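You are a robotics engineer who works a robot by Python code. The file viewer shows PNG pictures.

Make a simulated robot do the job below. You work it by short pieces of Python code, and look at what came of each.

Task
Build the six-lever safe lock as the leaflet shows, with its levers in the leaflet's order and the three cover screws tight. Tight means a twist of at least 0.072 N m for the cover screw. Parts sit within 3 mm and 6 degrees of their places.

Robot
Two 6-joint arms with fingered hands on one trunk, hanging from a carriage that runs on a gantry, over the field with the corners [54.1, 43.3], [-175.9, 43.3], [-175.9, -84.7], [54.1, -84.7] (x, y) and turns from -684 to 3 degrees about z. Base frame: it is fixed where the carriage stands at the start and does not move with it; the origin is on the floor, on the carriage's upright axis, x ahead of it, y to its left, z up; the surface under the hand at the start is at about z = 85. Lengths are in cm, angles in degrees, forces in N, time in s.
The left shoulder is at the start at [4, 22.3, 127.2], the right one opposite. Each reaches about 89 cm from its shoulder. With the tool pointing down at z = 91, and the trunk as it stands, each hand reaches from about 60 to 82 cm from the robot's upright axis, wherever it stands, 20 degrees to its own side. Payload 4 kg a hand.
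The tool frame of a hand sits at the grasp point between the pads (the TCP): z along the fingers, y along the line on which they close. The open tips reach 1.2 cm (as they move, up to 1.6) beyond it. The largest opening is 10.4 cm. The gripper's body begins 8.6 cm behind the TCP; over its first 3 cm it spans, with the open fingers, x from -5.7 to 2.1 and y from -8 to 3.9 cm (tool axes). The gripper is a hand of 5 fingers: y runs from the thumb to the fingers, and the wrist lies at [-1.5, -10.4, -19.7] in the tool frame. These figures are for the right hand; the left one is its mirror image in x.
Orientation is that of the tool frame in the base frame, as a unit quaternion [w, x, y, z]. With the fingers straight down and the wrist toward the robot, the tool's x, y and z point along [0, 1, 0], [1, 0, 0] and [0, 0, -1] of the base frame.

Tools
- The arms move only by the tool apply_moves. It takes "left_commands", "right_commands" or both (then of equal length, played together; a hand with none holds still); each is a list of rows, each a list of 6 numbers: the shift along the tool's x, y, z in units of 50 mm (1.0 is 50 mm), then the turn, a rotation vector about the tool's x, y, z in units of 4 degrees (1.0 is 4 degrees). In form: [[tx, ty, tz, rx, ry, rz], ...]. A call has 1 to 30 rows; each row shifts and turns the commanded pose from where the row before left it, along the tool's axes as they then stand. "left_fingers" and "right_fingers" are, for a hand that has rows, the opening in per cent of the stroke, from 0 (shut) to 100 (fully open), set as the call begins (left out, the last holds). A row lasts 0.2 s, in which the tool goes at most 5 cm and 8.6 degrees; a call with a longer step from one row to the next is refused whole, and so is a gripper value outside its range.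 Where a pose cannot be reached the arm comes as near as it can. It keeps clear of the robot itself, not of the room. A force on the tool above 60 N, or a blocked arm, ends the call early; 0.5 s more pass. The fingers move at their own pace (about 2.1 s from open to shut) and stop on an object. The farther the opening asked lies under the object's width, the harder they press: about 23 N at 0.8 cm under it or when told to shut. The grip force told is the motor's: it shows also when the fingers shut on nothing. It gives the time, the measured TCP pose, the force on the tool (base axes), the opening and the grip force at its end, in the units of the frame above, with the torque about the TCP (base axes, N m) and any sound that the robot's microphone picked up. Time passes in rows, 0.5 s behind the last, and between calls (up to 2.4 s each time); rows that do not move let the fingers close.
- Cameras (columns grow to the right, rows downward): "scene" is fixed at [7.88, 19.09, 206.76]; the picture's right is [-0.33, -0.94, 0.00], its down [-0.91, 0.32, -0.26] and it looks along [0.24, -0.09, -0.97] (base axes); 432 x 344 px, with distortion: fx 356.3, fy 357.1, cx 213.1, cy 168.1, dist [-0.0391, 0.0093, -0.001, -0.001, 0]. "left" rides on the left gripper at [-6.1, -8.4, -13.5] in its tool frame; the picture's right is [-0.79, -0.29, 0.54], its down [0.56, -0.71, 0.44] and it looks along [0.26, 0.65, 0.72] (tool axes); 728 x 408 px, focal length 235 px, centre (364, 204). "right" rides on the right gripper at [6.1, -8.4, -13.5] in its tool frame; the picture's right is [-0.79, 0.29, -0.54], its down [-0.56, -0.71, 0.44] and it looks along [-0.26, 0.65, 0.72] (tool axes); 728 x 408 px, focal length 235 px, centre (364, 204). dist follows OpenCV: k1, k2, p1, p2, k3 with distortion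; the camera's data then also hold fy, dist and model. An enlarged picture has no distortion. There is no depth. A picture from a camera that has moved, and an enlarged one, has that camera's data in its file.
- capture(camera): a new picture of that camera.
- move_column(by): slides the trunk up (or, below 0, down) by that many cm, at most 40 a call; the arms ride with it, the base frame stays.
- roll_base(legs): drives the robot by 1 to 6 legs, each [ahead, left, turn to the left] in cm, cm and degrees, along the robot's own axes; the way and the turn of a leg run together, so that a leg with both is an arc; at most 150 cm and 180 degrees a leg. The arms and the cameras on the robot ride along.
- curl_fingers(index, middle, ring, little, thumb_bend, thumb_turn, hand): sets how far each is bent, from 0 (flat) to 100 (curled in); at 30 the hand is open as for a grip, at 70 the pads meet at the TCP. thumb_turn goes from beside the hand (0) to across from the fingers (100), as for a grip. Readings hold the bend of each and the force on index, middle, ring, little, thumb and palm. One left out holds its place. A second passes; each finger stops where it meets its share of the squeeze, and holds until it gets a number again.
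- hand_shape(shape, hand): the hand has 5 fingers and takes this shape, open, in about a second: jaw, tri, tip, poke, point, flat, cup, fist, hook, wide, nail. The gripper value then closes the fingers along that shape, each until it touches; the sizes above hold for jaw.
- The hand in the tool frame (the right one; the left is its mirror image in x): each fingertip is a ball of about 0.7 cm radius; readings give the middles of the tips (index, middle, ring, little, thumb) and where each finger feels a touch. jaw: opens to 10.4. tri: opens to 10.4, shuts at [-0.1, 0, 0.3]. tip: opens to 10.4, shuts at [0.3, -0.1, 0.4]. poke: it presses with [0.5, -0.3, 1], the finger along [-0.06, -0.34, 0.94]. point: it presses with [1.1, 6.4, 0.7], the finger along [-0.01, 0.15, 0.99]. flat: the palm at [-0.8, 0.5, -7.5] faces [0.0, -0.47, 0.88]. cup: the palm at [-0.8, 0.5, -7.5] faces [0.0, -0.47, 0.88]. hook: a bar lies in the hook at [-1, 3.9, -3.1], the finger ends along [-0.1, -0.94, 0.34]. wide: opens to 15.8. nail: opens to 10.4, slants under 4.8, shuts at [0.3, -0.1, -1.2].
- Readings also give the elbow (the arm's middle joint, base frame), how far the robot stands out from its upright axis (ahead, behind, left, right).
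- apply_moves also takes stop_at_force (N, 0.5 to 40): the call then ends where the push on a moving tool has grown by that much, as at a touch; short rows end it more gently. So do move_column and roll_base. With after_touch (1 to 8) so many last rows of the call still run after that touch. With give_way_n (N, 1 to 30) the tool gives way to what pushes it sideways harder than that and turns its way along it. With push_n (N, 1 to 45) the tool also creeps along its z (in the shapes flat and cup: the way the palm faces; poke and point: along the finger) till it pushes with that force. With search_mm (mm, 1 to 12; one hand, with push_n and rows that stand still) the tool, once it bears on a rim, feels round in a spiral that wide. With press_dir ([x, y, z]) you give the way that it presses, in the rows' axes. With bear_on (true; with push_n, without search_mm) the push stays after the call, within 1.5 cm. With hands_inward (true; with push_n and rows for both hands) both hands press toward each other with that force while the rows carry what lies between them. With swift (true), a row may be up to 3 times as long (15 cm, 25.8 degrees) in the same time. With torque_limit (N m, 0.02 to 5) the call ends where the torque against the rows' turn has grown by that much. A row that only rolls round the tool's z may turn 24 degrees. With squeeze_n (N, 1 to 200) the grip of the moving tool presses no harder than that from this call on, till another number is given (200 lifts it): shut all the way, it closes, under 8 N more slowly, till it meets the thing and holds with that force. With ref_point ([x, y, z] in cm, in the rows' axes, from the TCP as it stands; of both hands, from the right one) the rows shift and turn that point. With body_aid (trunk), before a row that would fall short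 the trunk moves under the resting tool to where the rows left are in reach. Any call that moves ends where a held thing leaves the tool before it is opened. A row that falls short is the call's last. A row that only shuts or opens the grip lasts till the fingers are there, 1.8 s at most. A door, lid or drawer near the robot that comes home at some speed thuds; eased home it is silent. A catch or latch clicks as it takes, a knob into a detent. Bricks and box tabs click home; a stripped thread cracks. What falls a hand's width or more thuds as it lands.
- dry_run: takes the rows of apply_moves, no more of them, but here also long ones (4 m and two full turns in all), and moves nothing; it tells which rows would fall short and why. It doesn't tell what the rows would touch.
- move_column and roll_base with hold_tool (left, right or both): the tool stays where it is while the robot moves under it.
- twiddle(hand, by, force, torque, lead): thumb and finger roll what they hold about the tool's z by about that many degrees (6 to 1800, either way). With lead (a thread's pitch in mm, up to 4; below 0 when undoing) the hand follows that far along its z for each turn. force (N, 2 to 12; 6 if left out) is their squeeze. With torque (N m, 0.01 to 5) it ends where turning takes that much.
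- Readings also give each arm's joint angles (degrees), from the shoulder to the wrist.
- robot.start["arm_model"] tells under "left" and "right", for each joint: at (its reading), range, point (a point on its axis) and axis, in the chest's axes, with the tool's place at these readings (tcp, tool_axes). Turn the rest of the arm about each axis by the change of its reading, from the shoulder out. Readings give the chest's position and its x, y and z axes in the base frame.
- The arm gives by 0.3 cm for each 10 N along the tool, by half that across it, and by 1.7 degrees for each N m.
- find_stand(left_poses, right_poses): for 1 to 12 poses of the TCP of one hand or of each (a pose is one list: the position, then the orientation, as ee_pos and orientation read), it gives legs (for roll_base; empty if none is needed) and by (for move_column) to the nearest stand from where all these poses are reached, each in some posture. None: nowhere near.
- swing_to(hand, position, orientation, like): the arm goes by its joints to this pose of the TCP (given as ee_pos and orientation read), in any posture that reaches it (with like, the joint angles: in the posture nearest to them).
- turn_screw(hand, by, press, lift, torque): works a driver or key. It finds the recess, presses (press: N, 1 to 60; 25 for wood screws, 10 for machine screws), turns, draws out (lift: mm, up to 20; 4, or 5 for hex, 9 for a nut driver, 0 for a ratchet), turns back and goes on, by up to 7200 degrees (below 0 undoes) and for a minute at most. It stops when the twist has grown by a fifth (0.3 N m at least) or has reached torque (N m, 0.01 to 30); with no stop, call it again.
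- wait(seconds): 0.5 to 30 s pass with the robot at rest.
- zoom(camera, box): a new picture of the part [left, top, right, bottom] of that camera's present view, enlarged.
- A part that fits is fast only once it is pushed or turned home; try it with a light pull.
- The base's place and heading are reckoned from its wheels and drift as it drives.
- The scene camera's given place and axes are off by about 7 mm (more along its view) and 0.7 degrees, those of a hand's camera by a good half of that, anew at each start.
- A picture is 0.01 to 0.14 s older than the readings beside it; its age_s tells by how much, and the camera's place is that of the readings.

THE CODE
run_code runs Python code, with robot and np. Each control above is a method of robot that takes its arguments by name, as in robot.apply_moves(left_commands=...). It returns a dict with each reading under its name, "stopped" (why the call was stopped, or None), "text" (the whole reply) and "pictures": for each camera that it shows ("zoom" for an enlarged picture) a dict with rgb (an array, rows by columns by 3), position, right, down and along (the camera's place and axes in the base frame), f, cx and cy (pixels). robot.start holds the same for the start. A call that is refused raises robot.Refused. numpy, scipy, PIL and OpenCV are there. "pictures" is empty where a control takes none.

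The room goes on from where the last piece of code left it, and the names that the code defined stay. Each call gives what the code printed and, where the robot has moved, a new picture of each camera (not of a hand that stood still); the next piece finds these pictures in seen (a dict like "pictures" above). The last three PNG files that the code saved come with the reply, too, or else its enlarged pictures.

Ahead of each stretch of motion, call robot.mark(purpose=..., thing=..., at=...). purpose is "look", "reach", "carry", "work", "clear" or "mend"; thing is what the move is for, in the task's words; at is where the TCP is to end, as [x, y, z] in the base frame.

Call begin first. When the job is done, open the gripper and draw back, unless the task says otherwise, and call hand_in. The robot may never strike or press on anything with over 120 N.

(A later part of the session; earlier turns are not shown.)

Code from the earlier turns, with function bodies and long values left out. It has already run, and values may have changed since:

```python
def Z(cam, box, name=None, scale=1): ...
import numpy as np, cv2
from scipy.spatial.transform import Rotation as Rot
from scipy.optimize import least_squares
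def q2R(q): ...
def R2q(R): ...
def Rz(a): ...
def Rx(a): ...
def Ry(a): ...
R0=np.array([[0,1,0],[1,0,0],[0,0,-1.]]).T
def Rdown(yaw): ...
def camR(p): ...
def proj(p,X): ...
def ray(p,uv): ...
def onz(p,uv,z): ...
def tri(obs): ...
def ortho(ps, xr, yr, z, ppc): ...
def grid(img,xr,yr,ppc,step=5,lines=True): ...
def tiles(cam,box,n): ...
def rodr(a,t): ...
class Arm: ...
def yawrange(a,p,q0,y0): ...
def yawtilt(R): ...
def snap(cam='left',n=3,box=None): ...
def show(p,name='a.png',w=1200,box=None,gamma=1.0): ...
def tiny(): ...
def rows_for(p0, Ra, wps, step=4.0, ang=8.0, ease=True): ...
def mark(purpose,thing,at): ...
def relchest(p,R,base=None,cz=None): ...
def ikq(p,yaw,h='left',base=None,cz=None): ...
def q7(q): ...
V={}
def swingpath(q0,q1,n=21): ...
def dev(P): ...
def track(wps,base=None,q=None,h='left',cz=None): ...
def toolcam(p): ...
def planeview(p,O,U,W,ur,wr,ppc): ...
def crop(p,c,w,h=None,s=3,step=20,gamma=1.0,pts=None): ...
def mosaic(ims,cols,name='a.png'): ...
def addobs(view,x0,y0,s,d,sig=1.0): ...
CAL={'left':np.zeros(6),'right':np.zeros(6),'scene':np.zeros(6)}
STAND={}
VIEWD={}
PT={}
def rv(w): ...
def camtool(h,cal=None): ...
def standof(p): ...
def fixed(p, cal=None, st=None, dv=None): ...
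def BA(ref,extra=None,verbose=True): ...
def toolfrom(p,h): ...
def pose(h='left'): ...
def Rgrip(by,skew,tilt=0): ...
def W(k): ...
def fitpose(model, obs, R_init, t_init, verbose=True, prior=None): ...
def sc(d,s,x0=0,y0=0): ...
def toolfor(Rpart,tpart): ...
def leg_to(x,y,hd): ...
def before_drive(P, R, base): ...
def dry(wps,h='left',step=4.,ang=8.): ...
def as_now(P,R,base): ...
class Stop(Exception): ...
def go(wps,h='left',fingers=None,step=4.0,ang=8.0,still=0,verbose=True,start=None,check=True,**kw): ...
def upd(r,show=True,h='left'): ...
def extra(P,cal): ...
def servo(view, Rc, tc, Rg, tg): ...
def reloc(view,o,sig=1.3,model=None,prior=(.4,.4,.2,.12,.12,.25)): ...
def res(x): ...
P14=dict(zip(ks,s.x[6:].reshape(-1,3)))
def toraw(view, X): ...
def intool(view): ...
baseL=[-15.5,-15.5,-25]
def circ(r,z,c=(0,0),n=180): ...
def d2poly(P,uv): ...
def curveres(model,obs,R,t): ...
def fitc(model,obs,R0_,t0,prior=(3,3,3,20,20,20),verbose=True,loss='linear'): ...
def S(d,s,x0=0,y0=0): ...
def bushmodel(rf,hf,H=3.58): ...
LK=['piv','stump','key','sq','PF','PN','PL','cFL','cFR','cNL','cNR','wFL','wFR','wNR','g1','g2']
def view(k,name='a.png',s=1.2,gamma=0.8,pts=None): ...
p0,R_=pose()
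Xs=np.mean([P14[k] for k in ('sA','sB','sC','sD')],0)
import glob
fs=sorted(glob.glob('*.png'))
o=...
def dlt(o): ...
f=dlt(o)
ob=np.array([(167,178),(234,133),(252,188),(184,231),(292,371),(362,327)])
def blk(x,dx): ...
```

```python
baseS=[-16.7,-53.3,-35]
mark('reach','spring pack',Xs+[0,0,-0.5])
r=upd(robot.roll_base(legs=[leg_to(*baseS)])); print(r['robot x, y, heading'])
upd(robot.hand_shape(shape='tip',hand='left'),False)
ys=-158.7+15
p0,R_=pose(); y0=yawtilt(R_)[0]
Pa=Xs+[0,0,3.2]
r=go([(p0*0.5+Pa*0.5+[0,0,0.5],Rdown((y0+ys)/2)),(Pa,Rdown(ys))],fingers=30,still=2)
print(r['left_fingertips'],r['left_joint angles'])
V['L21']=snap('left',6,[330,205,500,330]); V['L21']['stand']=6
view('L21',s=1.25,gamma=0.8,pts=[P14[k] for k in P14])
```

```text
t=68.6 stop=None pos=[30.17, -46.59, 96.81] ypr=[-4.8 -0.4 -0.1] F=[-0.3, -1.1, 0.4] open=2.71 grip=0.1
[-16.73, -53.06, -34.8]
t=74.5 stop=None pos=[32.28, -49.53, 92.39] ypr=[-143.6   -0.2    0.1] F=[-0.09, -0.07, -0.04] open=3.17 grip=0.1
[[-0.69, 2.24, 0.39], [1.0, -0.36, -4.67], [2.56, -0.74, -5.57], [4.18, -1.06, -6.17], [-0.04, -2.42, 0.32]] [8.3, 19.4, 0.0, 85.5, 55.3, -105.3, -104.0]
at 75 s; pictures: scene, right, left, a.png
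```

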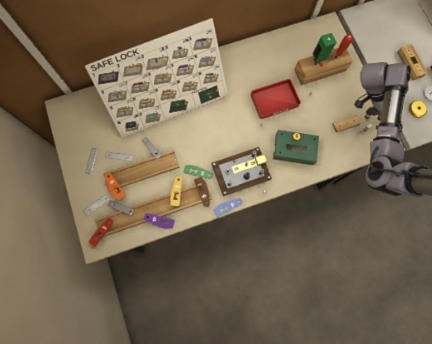

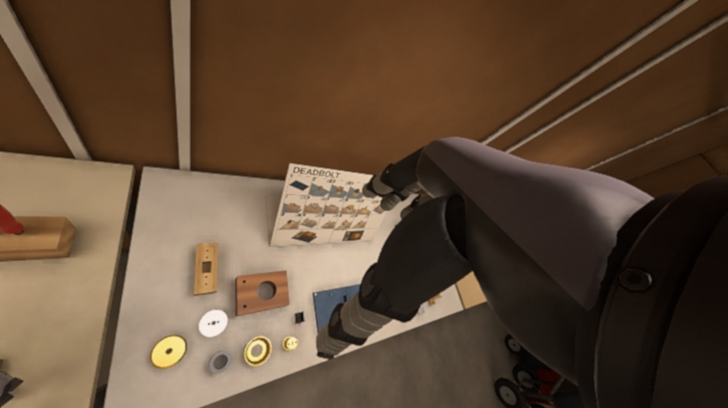

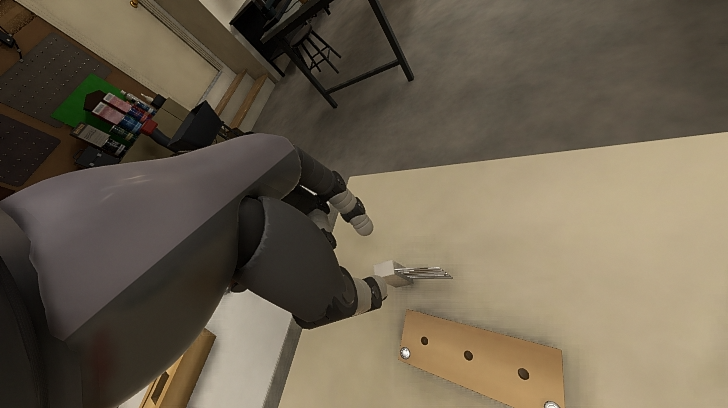

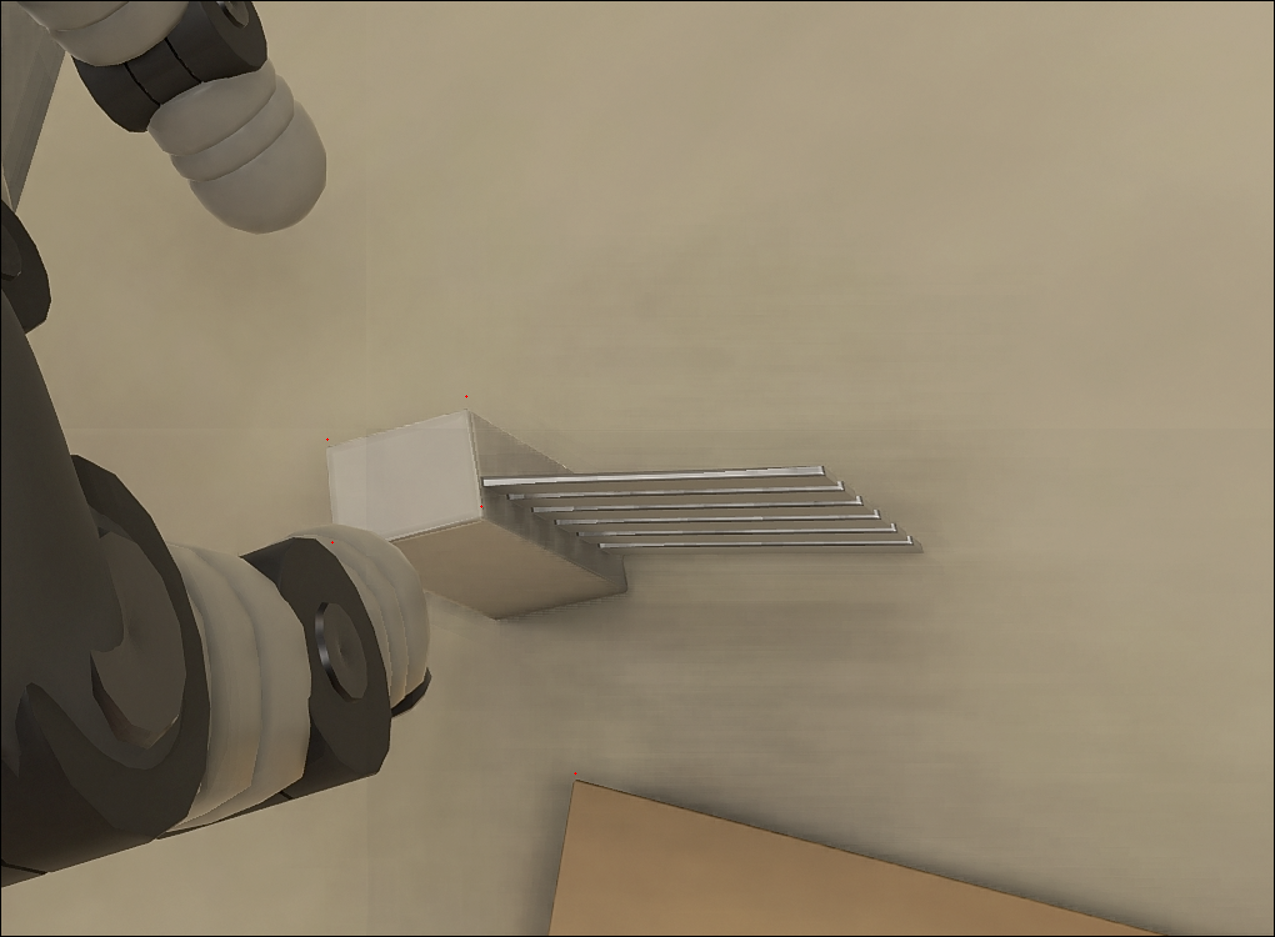

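```python
SPR=dict(A=(-.88,-.58,3.73),B=(-.88,.58,3.73),C=(.88,.58,3.73),D=(.88,-.58,3.73),Ab=(-.88,-.58,0),Bb=(-.88,.58,0),Cb=(.88,.58,0),Db=(.88,-.58,0))
Rs=Rz(111); ts=np.array([Xs[0],Xs[1],85.5])
M={k:Rs@np.array(v)+ts for k,v in SPR.items()}; M['Hc']=P14['Hc']
reloc('L21',sc(dict(B=(326,447),C=(468,409),D=(484,519),Db=(628,591),Ab=(497,619),Hc=(576,780)),1.25),model=M)
w=W('L21'); ws=W('S14')
for k,uv,us in (('Lt',(823,467),(708,845)),('Lb',(923,552),(606,931))):
    X,e=tri([(w,np.array(uv)/1.25),(ws,np.array(us)/4.5+[1538,446])]); SPR[k]=Rs.T@(X-ts); print(k,SPR[k],e)
def grip_at(view,X,Rmap,mid):
    # raw tool pose whose point mid lies at the map point X with map orientation Rmap
    w=W(view); p=V[view]; B=p['tR']@w['tR'].T; R=B@Rmap
    return p['tp']+B@(np.asarray(X)-w['tp'])-R@np.asarray(mid),R
mid=[-0.32,-0.06,0.35]
Pg,Rg=grip_at('L21',Xs+[0,0,-0.85],Rdown(111-270+15.5),mid); print(Pg,yawtilt(Rg))
r=go([(Pg+[0,0,2],Rg,1.2),(Pg,Rg,1.0)],still=2)
V['L22']=snap('left',6,[330,215,451,283]); V['L22']['stand']=6
view('L22',s=1.5,gamma=0.8,pts=list(M.values()))
```

```text
reloc L21 [-0.085  0.028  0.123 -0.119 -0.016  0.04 ] px [1.7 1.2 1.3 2.  3.4 2.6]
Lt [ 4.393 -0.9    3.721] [0.02570038133491885, 0.025700381334938356]
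Lb [ 4.353 -0.933  0.232] [0.006988011451452564, 0.006988011451448782]
[ 32.451 -49.998  88.615] [-143.54     0.058   -0.105]
t=75.8 stop=None pos=[32.63, -49.91, 88.67] ypr=[-143.7    0.    -0.4] F=[-0.24, -0.12, -0.42] open=3.17 grip=0.1
at 76 s; pictures: scene, left, a.png
```

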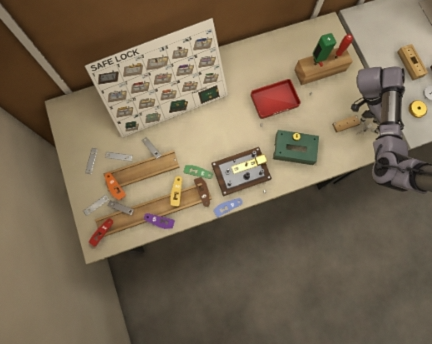

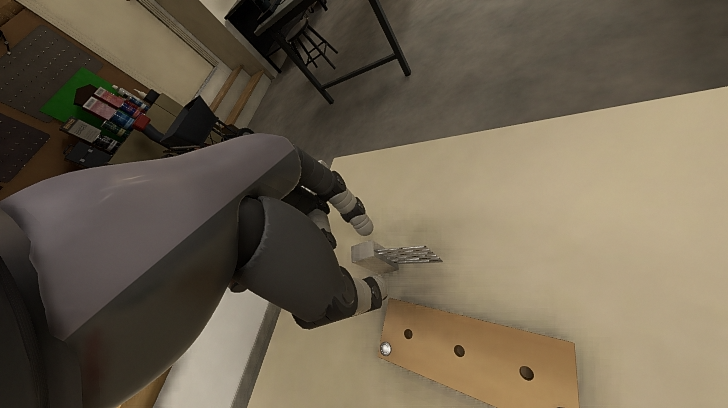

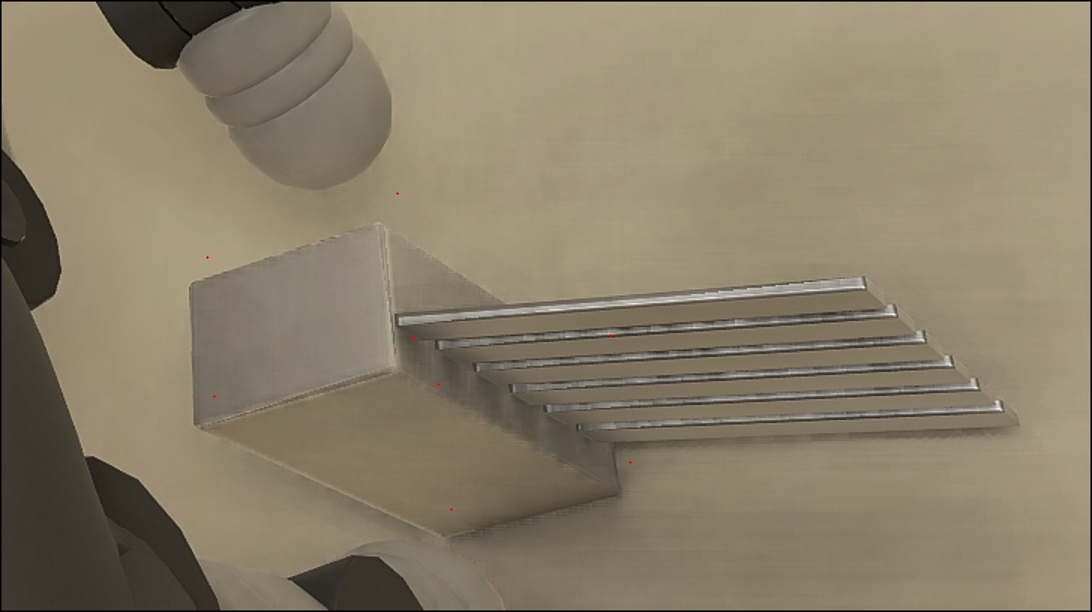

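```python
o22=sc(dict(B=(190,283),C=(381,222),D=(397,374),A=(194,428),Db=(620,493),Ab=(446,540)),1.5)
M={k:Rs@np.array(v)+ts for k,v in SPR.items()}
reloc('L22',o22,model=M)
w=W('L22'); print('grip point in tool',w['tR'].T@(Xs+[0,0,-0.85]-w['tp']),'yaw',yawtilt(w['tR']))
print(proj(w,[M['Lt'],M['Lb']])*1.5)
tiny()
```

```text
reloc L22 [-0.302 -0.091 -0.235 -0.087 -0.028  0.126] px [1.6 1.3 2.3 1.4 1.3 3.7]
grip point in tool [-0.352 -0.08   0.146] yaw [-143.646   -0.039   -0.028]
[[ 875.066  280.256]
 [1030.194  427.889]]
at 76 s; pictures: t.png
```

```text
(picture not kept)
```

```python
r=upd(robot.apply_moves(left_commands=[[0]*6],left_fingers=0,squeeze_n=12)); print(r['left_fingertips'],r['left_finger forces'])
p0,R_=pose()
baseL=[-17,-12,-28]
Rk=Rdown(15.2); Pk=np.array([36.35,0.67,87.8+2.9])-Rk@np.array(mid)
P1,R1=before_drive(Pk+[0,0,5.4],Rk,baseL); print(P1,yawtilt(R1),ikq(Pk+[0,0,5.4],15,base=baseL),relchest(Pk,Rk,baseL)[0])
print('blue',relchest([22.5,8.2,86],Rk,baseL)[0],ikq([22.5,8.2,86],-172,base=baseL),ikq([22.5,8.2,90],-172,base=baseL))
mark('carry','spring pack',Pk)
r=go([(p0+[0,0,2.5],R_,1.2)])
V['L23']=snap('left',6,[330,215,451,283]); V['L23']['stand']=6
view('L23',s=1.5,gamma=0.8,pts=[[0,0,0]])
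```

```text
t=77.7 stop=None pos=[32.61, -49.89, 88.67] ypr=[-143.6    0.2   -0.5] F=[0.03, -0.09, -0.01] open=0.86 grip=11.5
  | left_touch: [[-0.42, 0.53, 0.29], -, -, -, [-0.09, -0.6, 0.28]]
[[-0.61, 0.87, 0.41], [1.02, -0.42, -5.25], [2.64, -0.73, -6.08], [4.2, -1.0, -6.52], [0.19, -1.07, 0.19]] [10.0, 0.0, 0.0, 0.0, 10.0, 0.0]
[ 37.757 -46.521  96.45 ] [8.4 0.  0. ] (array([ -9.379,   5.001, 104.073, -21.86 , -68.58 ,  48.307]), 0.0006603148257447878, 28.001191334157905) [ 40.982  36.508 -57.14 ]
blue [ 25.393  36.38  -62.19 ] (array([  -3.16 ,   18.945,   84.031,   40.404, -111.747, -143.448]), 0.0017218410427521527, 3.2529532268771106) (array([  -5.66 ,   22.146,   93.968,   46.245, -115.   , -137.08 ]), 0.8879844801318386, 0.0)
t=78.7 stop=None pos=[32.5, -49.93, 91.18] ypr=[-143.6    0.2   -0.5] F=[1.0, -0.2, -0.7] open=0.9 grip=12.2
  | left_touch: [[-0.46, 0.52, 0.37], -, -, -, [-0.11, -0.75, 0.17]]
at 79 s; pictures: scene, left, a.png
```

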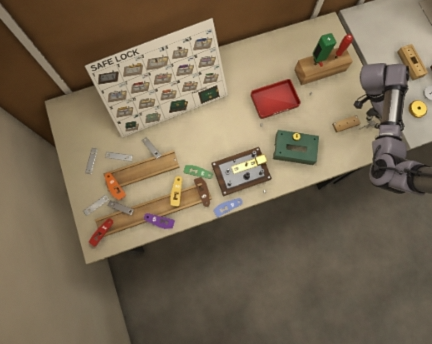

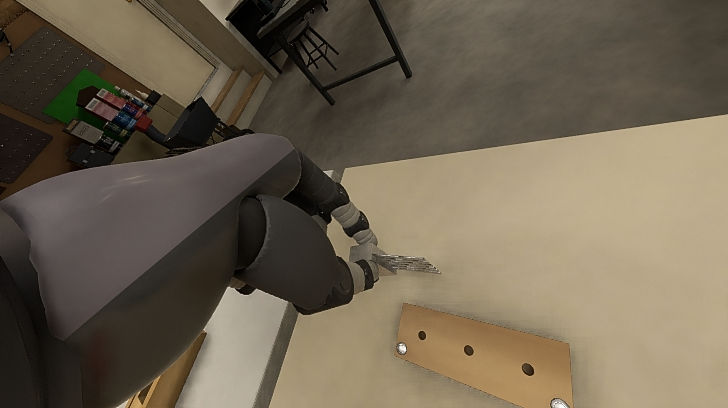

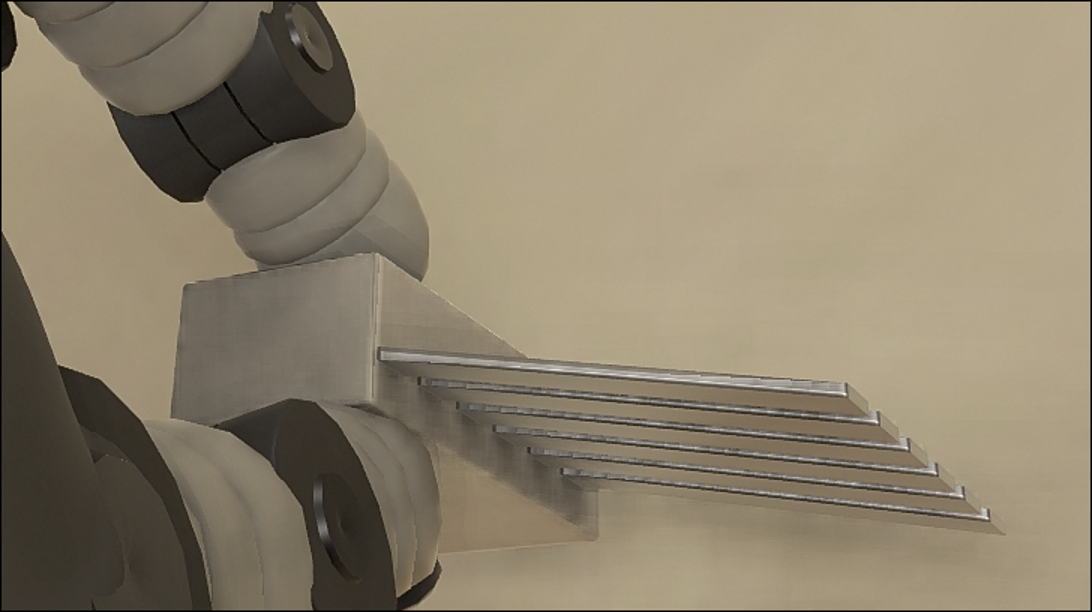

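```python
def sprmodel(y):
    a,b,h=y[:3]
    return dict(A=(-a,-b,h),B=(-a,b,h),C=(a,b,h),D=(a,-b,h),Ab=(-a,-b,0),Bb=(-a,b,0),Cb=(a,b,0),Db=(a,-b,0),Lt=(y[3],y[4],y[5]),Lb=(y[3],y[4],y[6]))
oo={'L14':sc(dict(A=(899,742),B=(1025,811),C=(970,1005),D=(845,923),Ab=(972,738),Bb=(1081,802),Cb=(1031,965)),1.25),
    'L21':sc(dict(B=(326,447),C=(468,409),D=(484,519),Db=(628,591),Ab=(497,619),Lt=(823,467),Lb=(923,552)),1.25),
    'L22':sc(dict(B=(190,283),C=(381,222),D=(397,374),A=(194,428),Db=(620,493),Ab=(446,540),Lt=(866,278),Lb=(1019,424)),1.5)}
oS_=sc(dict(A=(997,622),B=(1056,683),C=(971,763),D=(906,703),Lt=(708,845),Lb=(606,931)),4.5,1538,446)
def res(x):
    m=sprmodel(x[3:10]); R=Rz(x[2]); t=np.array([x[0],x[1],85.5]); r=[curveres(m,[(W('S14'),oS_,0.5)],R,t)]
    for i,k in enumerate(oo):
        dv=x[10+6*i:16+6*i]; r+= [curveres(m,[(fixed(V[k],dv=dv),oo[k],1.3)],R,t),dv/[.4,.4,.1,.12,.12,.3]]
    return np.concatenate(r)
s=least_squares(res,np.r_[ts[:2],111,.88,.58,3.73,4.37,-.92,3.7,.23,np.zeros(18)]); print(s.x[:10],s.x[10:].reshape(3,6),np.sqrt(np.mean(s.fun**2)))
SPR=sprmodel(s.x[3:10]); w22=fixed(V['L22'],dv=s.x[22:28]); zb=(w22['tR'].T@(np.array([s.x[0],s.x[1],85.5])-w22['tp']))[2]; print('bottom z in tool',zb)
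w=W('L23')
Rb,tb=fitc(SPR,[(w,S(dict(B=(182,285),C=(379,252),D=(375,404),Db=(598,540),Lt=(847,384),Lb=(1004,533)),1.5),1.3)],Rz(105),w['tp']+w['tR']@[-0.35,0,zb],prior=(3,3,0.08,20,20,20))
GR=w['tR'].T@Rb; Gt=w['tR'].T@(tb-w['tp']); print(Gt)
gs=np.array([PT['sq'][0],PT['sq'][1],87.8]); Pk,Rk=toolfor(Rz(-90.3),gs); print(Pk,yawtilt(Rk))
baseL=[-18,-8,-32]
print(ikq(Pk+[0,0,5.4],yawtilt(Rk)[0],base=baseL),relchest(Pk,Rk,baseL)[0])
print('blue',relchest([22.5,8.2,86],Rk,baseL)[0],ikq([22.5,8.2,86],-168,base=baseL),ikq([22.5,8.2,90],-168,base=baseL))
tiny()
```

```text
[ 32.212 -49.595 110.74    0.874   0.582   3.806   4.351  -0.884   3.813   0.339] [[-0.133  0.387  0.001 -0.073  0.056  0.03 ]
 [-0.116  0.045  0.064 -0.02   0.016 -0.009]
 [-0.295  0.061 -0.085  0.066  0.026 -0.018]] 0.7751733758150587
bottom z in tool 3.185348675060329
t [ 32.667 -49.755  88.075] ypr [103.738   1.058  -2.363] rms 0.85 max 1.7 sd [0.01 0.02 0.03 0.21 0.22 0.18]
[-0.055 -0.217  3.139]
[36.405  0.871 90.94 ] [22.232 -1.644 -1.955]
(array([ -6.215,   1.962, 100.334, -28.891, -73.113,  58.162]), 0.0008123271187558345, 24.962471801114564) [ 41.437  36.354 -57.25 ]
blue [ 25.761  35.2   -62.19 ] (array([  -4.048,   19.707,   85.489,   45.294, -108.907, -135.079]), 0.0017015733909764902, 6.092584837890925) (array([  -6.564,   23.077,   95.256,   51.035, -113.161, -128.485]), 0.002153113182665302, 1.8390115367436835)
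at 79 s; pictures: t.png
```

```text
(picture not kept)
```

```python
P1,R1=before_drive(Pk+[0,0,5.2],Rk,baseL); p0,R_=pose(); y0=yawtilt(R_)[0]; y1=yawtilt(R1)[0]
mark('carry','spring pack',Pk)
r=go([((p0+P1)/2,Rdown((y0+y1)/2)),(P1,R1)])
r=upd(robot.roll_base(legs=[leg_to(*baseL)])); print(r['robot x, y, heading'])
V['L24']=snap('left',6,[330,215,540,390]); V['L24']['stand']=7
LK.append('bushtop')
view('L24',s=1.05,gamma=0.8)
```

```text
t=83.5 stop=None pos=[38.02, -46.91, 95.98] ypr=[19.7 -1.5 -2.2] F=[0.4, -0.5, 0.5] open=0.89 grip=12.1
  | left_touch: [[-0.54, 0.52, 0.42], -, -, -, [-0.08, -0.66, 0.19]]
t=86.3 stop=None pos=[36.72, 0.24, 95.95] ypr=[21.8 -1.6 -2. ] F=[0.7, 0.1, -0.1] open=0.89 grip=11.9
  | left_touch: [[-0.48, 0.43, 0.42], -, -, -, [-0.25, -0.72, 0.22]]
[-17.88, -8.59, -32.5]
at 86 s; pictures: scene, right, left, a.png
```

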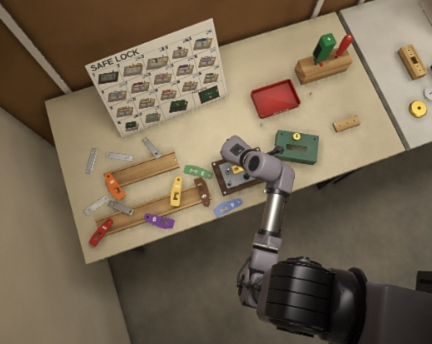

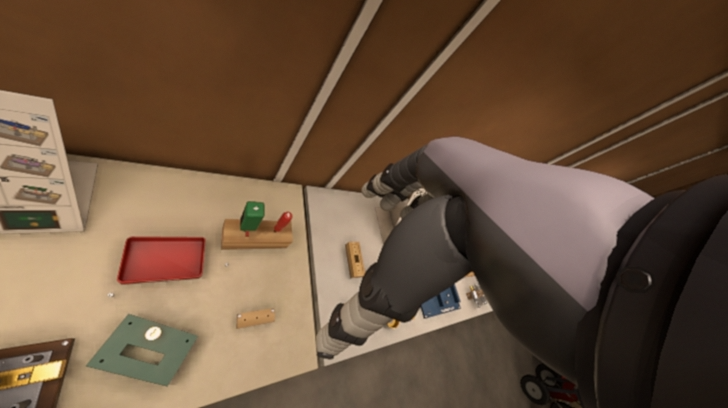

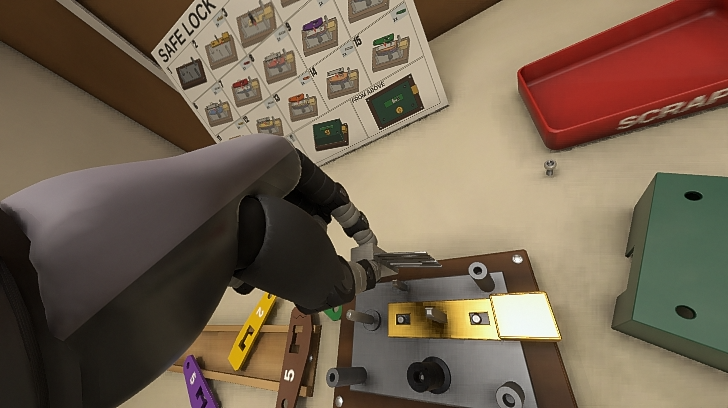

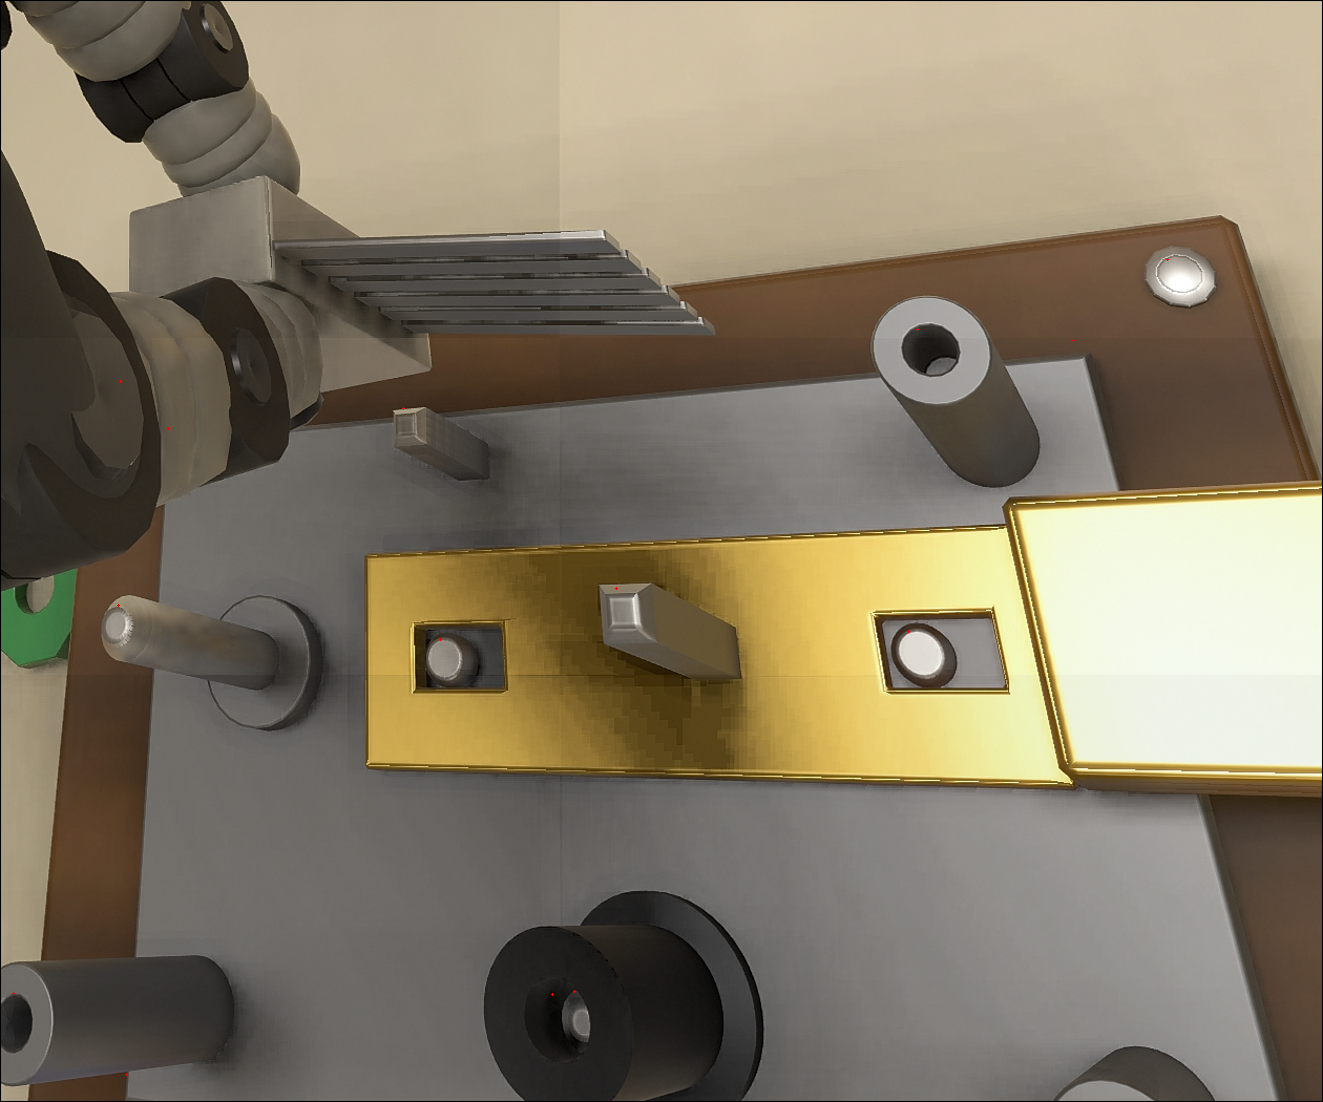

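```python
addobs('L24',0,0,1.05,dict(sq=(407,427),stump=(622,610),piv=(117,627),g1=(445,659),g2=(919,654),PF=(930,350),cFR=(1085,358),wFR=(1179,273)),1.2)
s=BA(1,extra,verbose=False)
print({k:PT[k] for k in ('piv','stump','sq','cFL')},STAND[7],VIEWD['L24'],CAL['left'])
w=W('L24')
Rb,tb=fitc(SPR,[(w,S(dict(B=(130,213),C=(266,176),D=(276,283),Db=(430,371),Lt=(604,231),Lb=(715,333)),1.05),1.3)],w['tR']@GR,w['tp']+w['tR']@Gt,prior=(3,3,0.06,20,20,20))
print('in tool',w['tR'].T@(tb-w['tp']))
gs=np.array([PT['sq'][0],PT['sq'][1],87.8])
P2,R2=servo('L24',Rb,tb,Rz(-90.3),gs+[0,0,2.75]); print(P2-V['L24']['tp'],yawtilt(R2))
r=go([(P2+[0,0,1.2],R2,0.6),(P2,R2,0.6)],ang=2,still=2)
V['L25']=snap('left',6,[330,215,540,350]); V['L25']['stand']=7
view('L25',s=1.05,gamma=0.8)
```

```text
{'piv': array([33.657,  4.071, 91.876]), 'stump': array([33.665, -2.659, 91.819]), 'sq': array([36.346,  0.677, 90.134]), 'cFL': array([37.074,  6.175, 87.796])} [ 0.24   0.18  -0.115] [ 0.005  0.004 -0.069  0.007 -0.006 -0.012] [-0.172  0.348  0.054  0.058 -0.127 -0.261]
t [36.736  0.034 92.801] ypr [-85.495  -0.471   1.228] rms 1.00 max 2.5 sd [0.02 0.02 0.03 0.21 0.22 0.18]
in tool [-0.148 -0.26   3.163]
[-0.3    0.61  -2.252] [16.9   -0.692 -1.089]
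t=88.5 stop=None pos=[36.16, 0.75, 93.62] ypr=[17.  -0.6 -1. ] F=[-0.07, -0.11, -0.24] open=0.89 grip=12.6
  | left_touch: [[-0.53, 0.36, 0.41], -, -, -, [-0.15, -0.67, 0.23]]
at 88 s; pictures: scene, left, a.png
```

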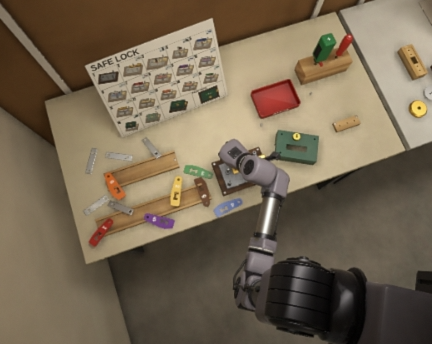

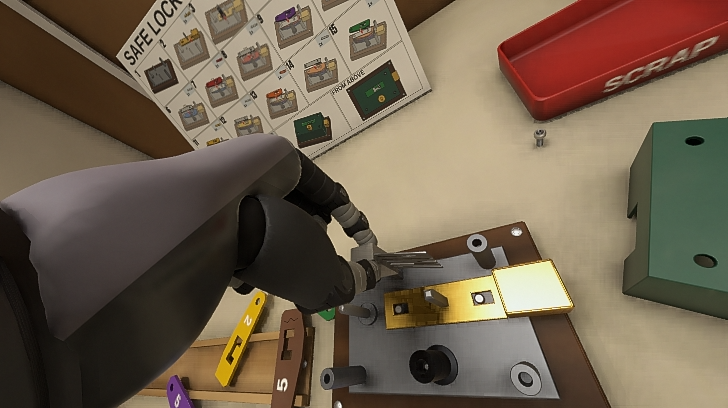

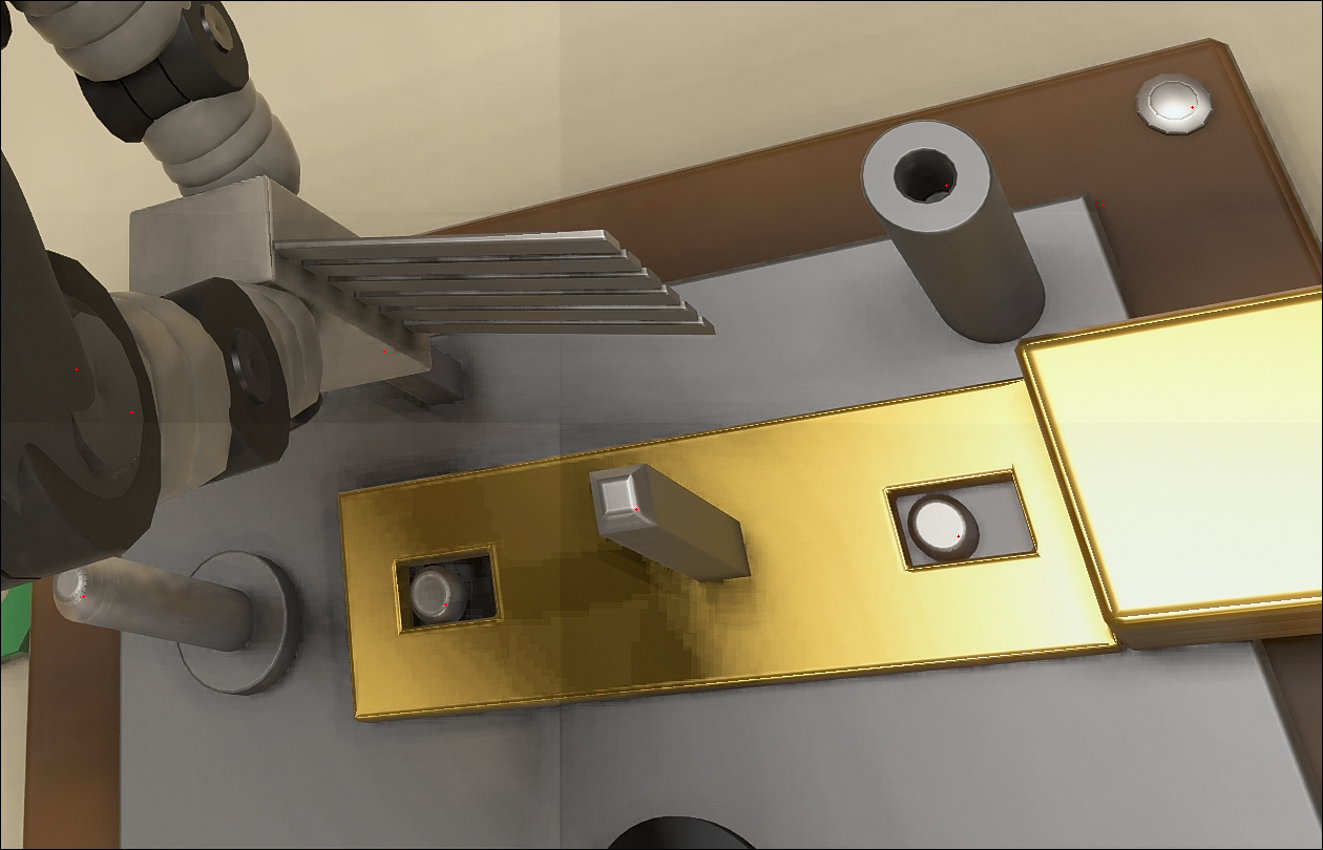

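```python
w=W('L24'); GR=w['tR'].T@Rb; Gt=w['tR'].T@(tb-w['tp'])
reloc('L25',sc(dict(stump=(618,494),piv=(69,583),g1=(431,591),g2=(939,524),PF=(925,175),cFR=(1084,198),wFR=(1173,100)),1.05))
w=W('L25'); Rc=w['tR']@GR; tc=w['tp']+w['tR']@Gt; print(tc-gs,Rot.from_matrix(Rc).as_euler('ZYX',degrees=True))
P3,R3=servo('L25',Rc,tc,Rz(-90.3),gs); print(P3-V['L25']['tp'])
r=go([(P3+[0,0,2.55],R3,0.2),(P3+[0,0,1.9],R3,0.22),(P3+[0,0,-0.25],R3,0.45)],stop_at_force=3)
V['L26']=snap('left',6,[330,215,540,350]); V['L26']['stand']=7
view('L26',s=1.05,gamma=0.8)
```

```text
reloc L25 [-0.16  -0.147 -0.044 -0.09  -0.028  0.127] px [1.3 1.6 1.3 0.9 0.3 2.  0.7]
[-0.101 -0.08   2.767] [-90.182   0.029   0.002]
[ 0.1    0.086 -2.767]
t=90.0 stop=stopped in row 5 (left hand): the force on the tool changed by as much as was asked; the commanded pose now lies on the row's line, as far along as the tool got pos=[36.39, 0.86, 93.42] ypr=[17.  -0.6 -1. ] F=[-0.4, -0.9, -0.4] open=0.89 grip=11.9
  | left_touch: [[-0.54, 0.41, 0.44], -, -, -, [-0.17, -0.69, 0.21]]
  | stopped in row 5 (left hand): the force on the tool changed by as much as was asked; the commanded pose now lies on the row's line, as far along as the tool got
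at 90 s; pictures: scene, left, a.png
```

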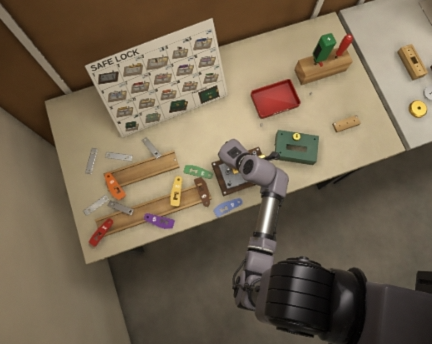

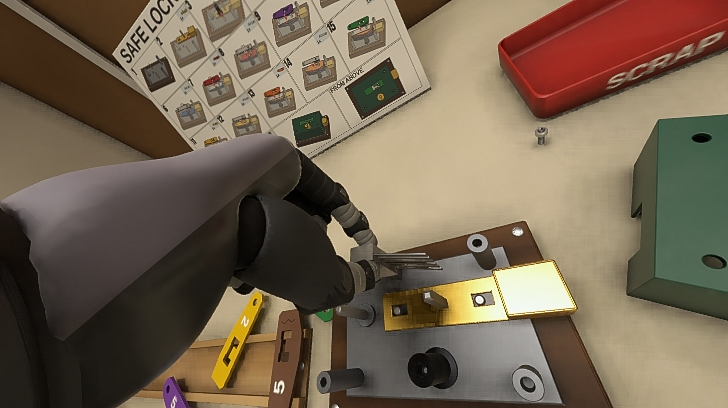

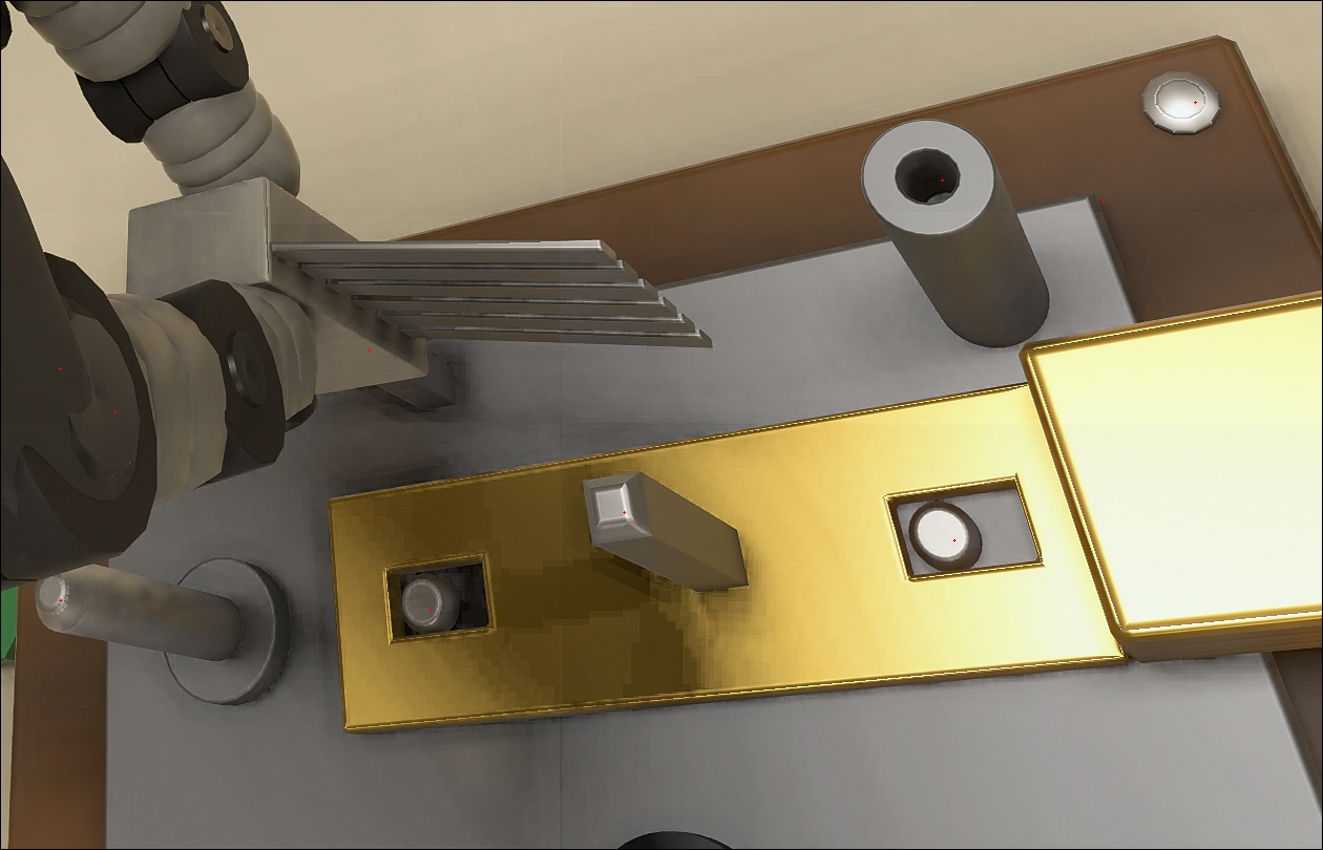

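```python
reloc('L26',sc(dict(stump=(610,504),piv=(52,594),g1=(421,601),g2=(942,532),PF=(927,176),cFR=(1089,198),wFR=(1180,99)),1.05))
w=W('L26'); w25=W('L25'); print('tool moved',w['tp']-w25['tp'])
o26=S(dict(B=(128,211),C=(266,177),D=(271,286),Db=(427,375),Lt=(600,240),Lb=(712,347)),1.05)
Rb2,tb2=fitc(SPR,[(w,o26,1.3)],w['tR']@GR,w['tp']+w['tR']@Gt,prior=(3,3,0.06,20,20,20)); print(tb2-gs,'post top',PT['sq'][2]-87.8)
Rb2,tb2=fitc(SPR,[(w,o26,1.3)],w['tR']@GR,w['tp']+w['tR']@Gt); print(tb2-gs)
p=Z('left',[372,255,422,295],'a.png',1.5)
V['S26']=snap('scene',6,[205,140,277,197]); show(V['S26'],'b.png',1080)
```

```text
reloc L26 [-0.091 -0.116 -0.006 -0.056  0.003  0.017] px [1.  1.1 1.2 2.2 0.8 1.3 0.7]
tool moved [ 0.171  0.037 -0.403]
t [36.376  0.67  90.169] ypr [-91.529   0.085  -0.738] rms 1.28 max 2.2 sd [0.02 0.02 0.03 0.21 0.22 0.18]
[ 0.03  -0.008  2.369] post top 2.333693055249327
t [36.375  0.669 90.171] ypr [-91.529   0.086  -0.736] rms 1.28 max 2.2 sd [0.02 0.02 0.04 0.21 0.22 0.18]
[ 0.03  -0.009  2.371]
at 90 s; pictures: a.png, b.png
```

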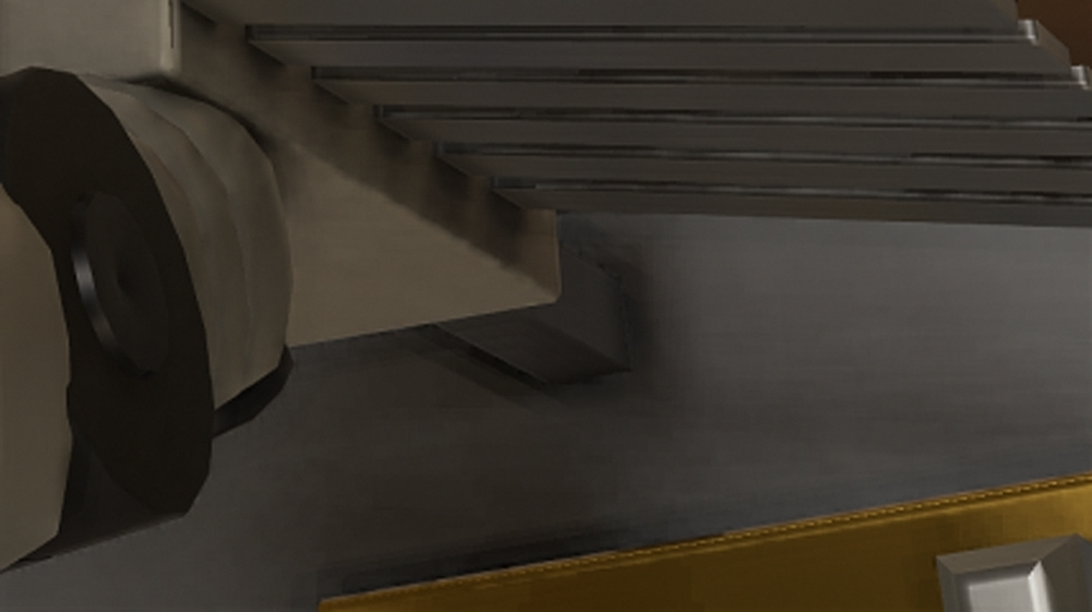

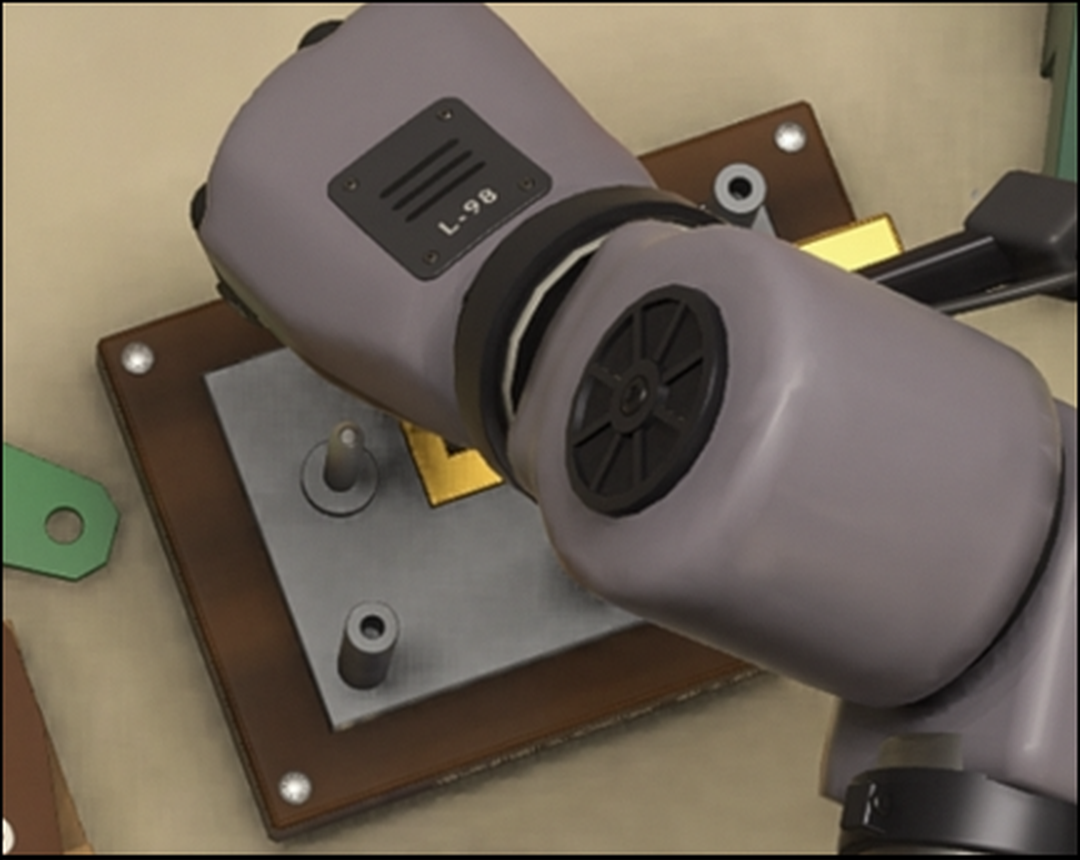

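```python
p=Z('left',[222,50,282,110],'a.png',2.0)
p=Z('left',[248,20,308,80],'b.png',2.0)
p=Z('right',[0,90,110,200],'c.png',1.8)
```

```text
at 90 s; pictures: a.png, b.png, c.png
```

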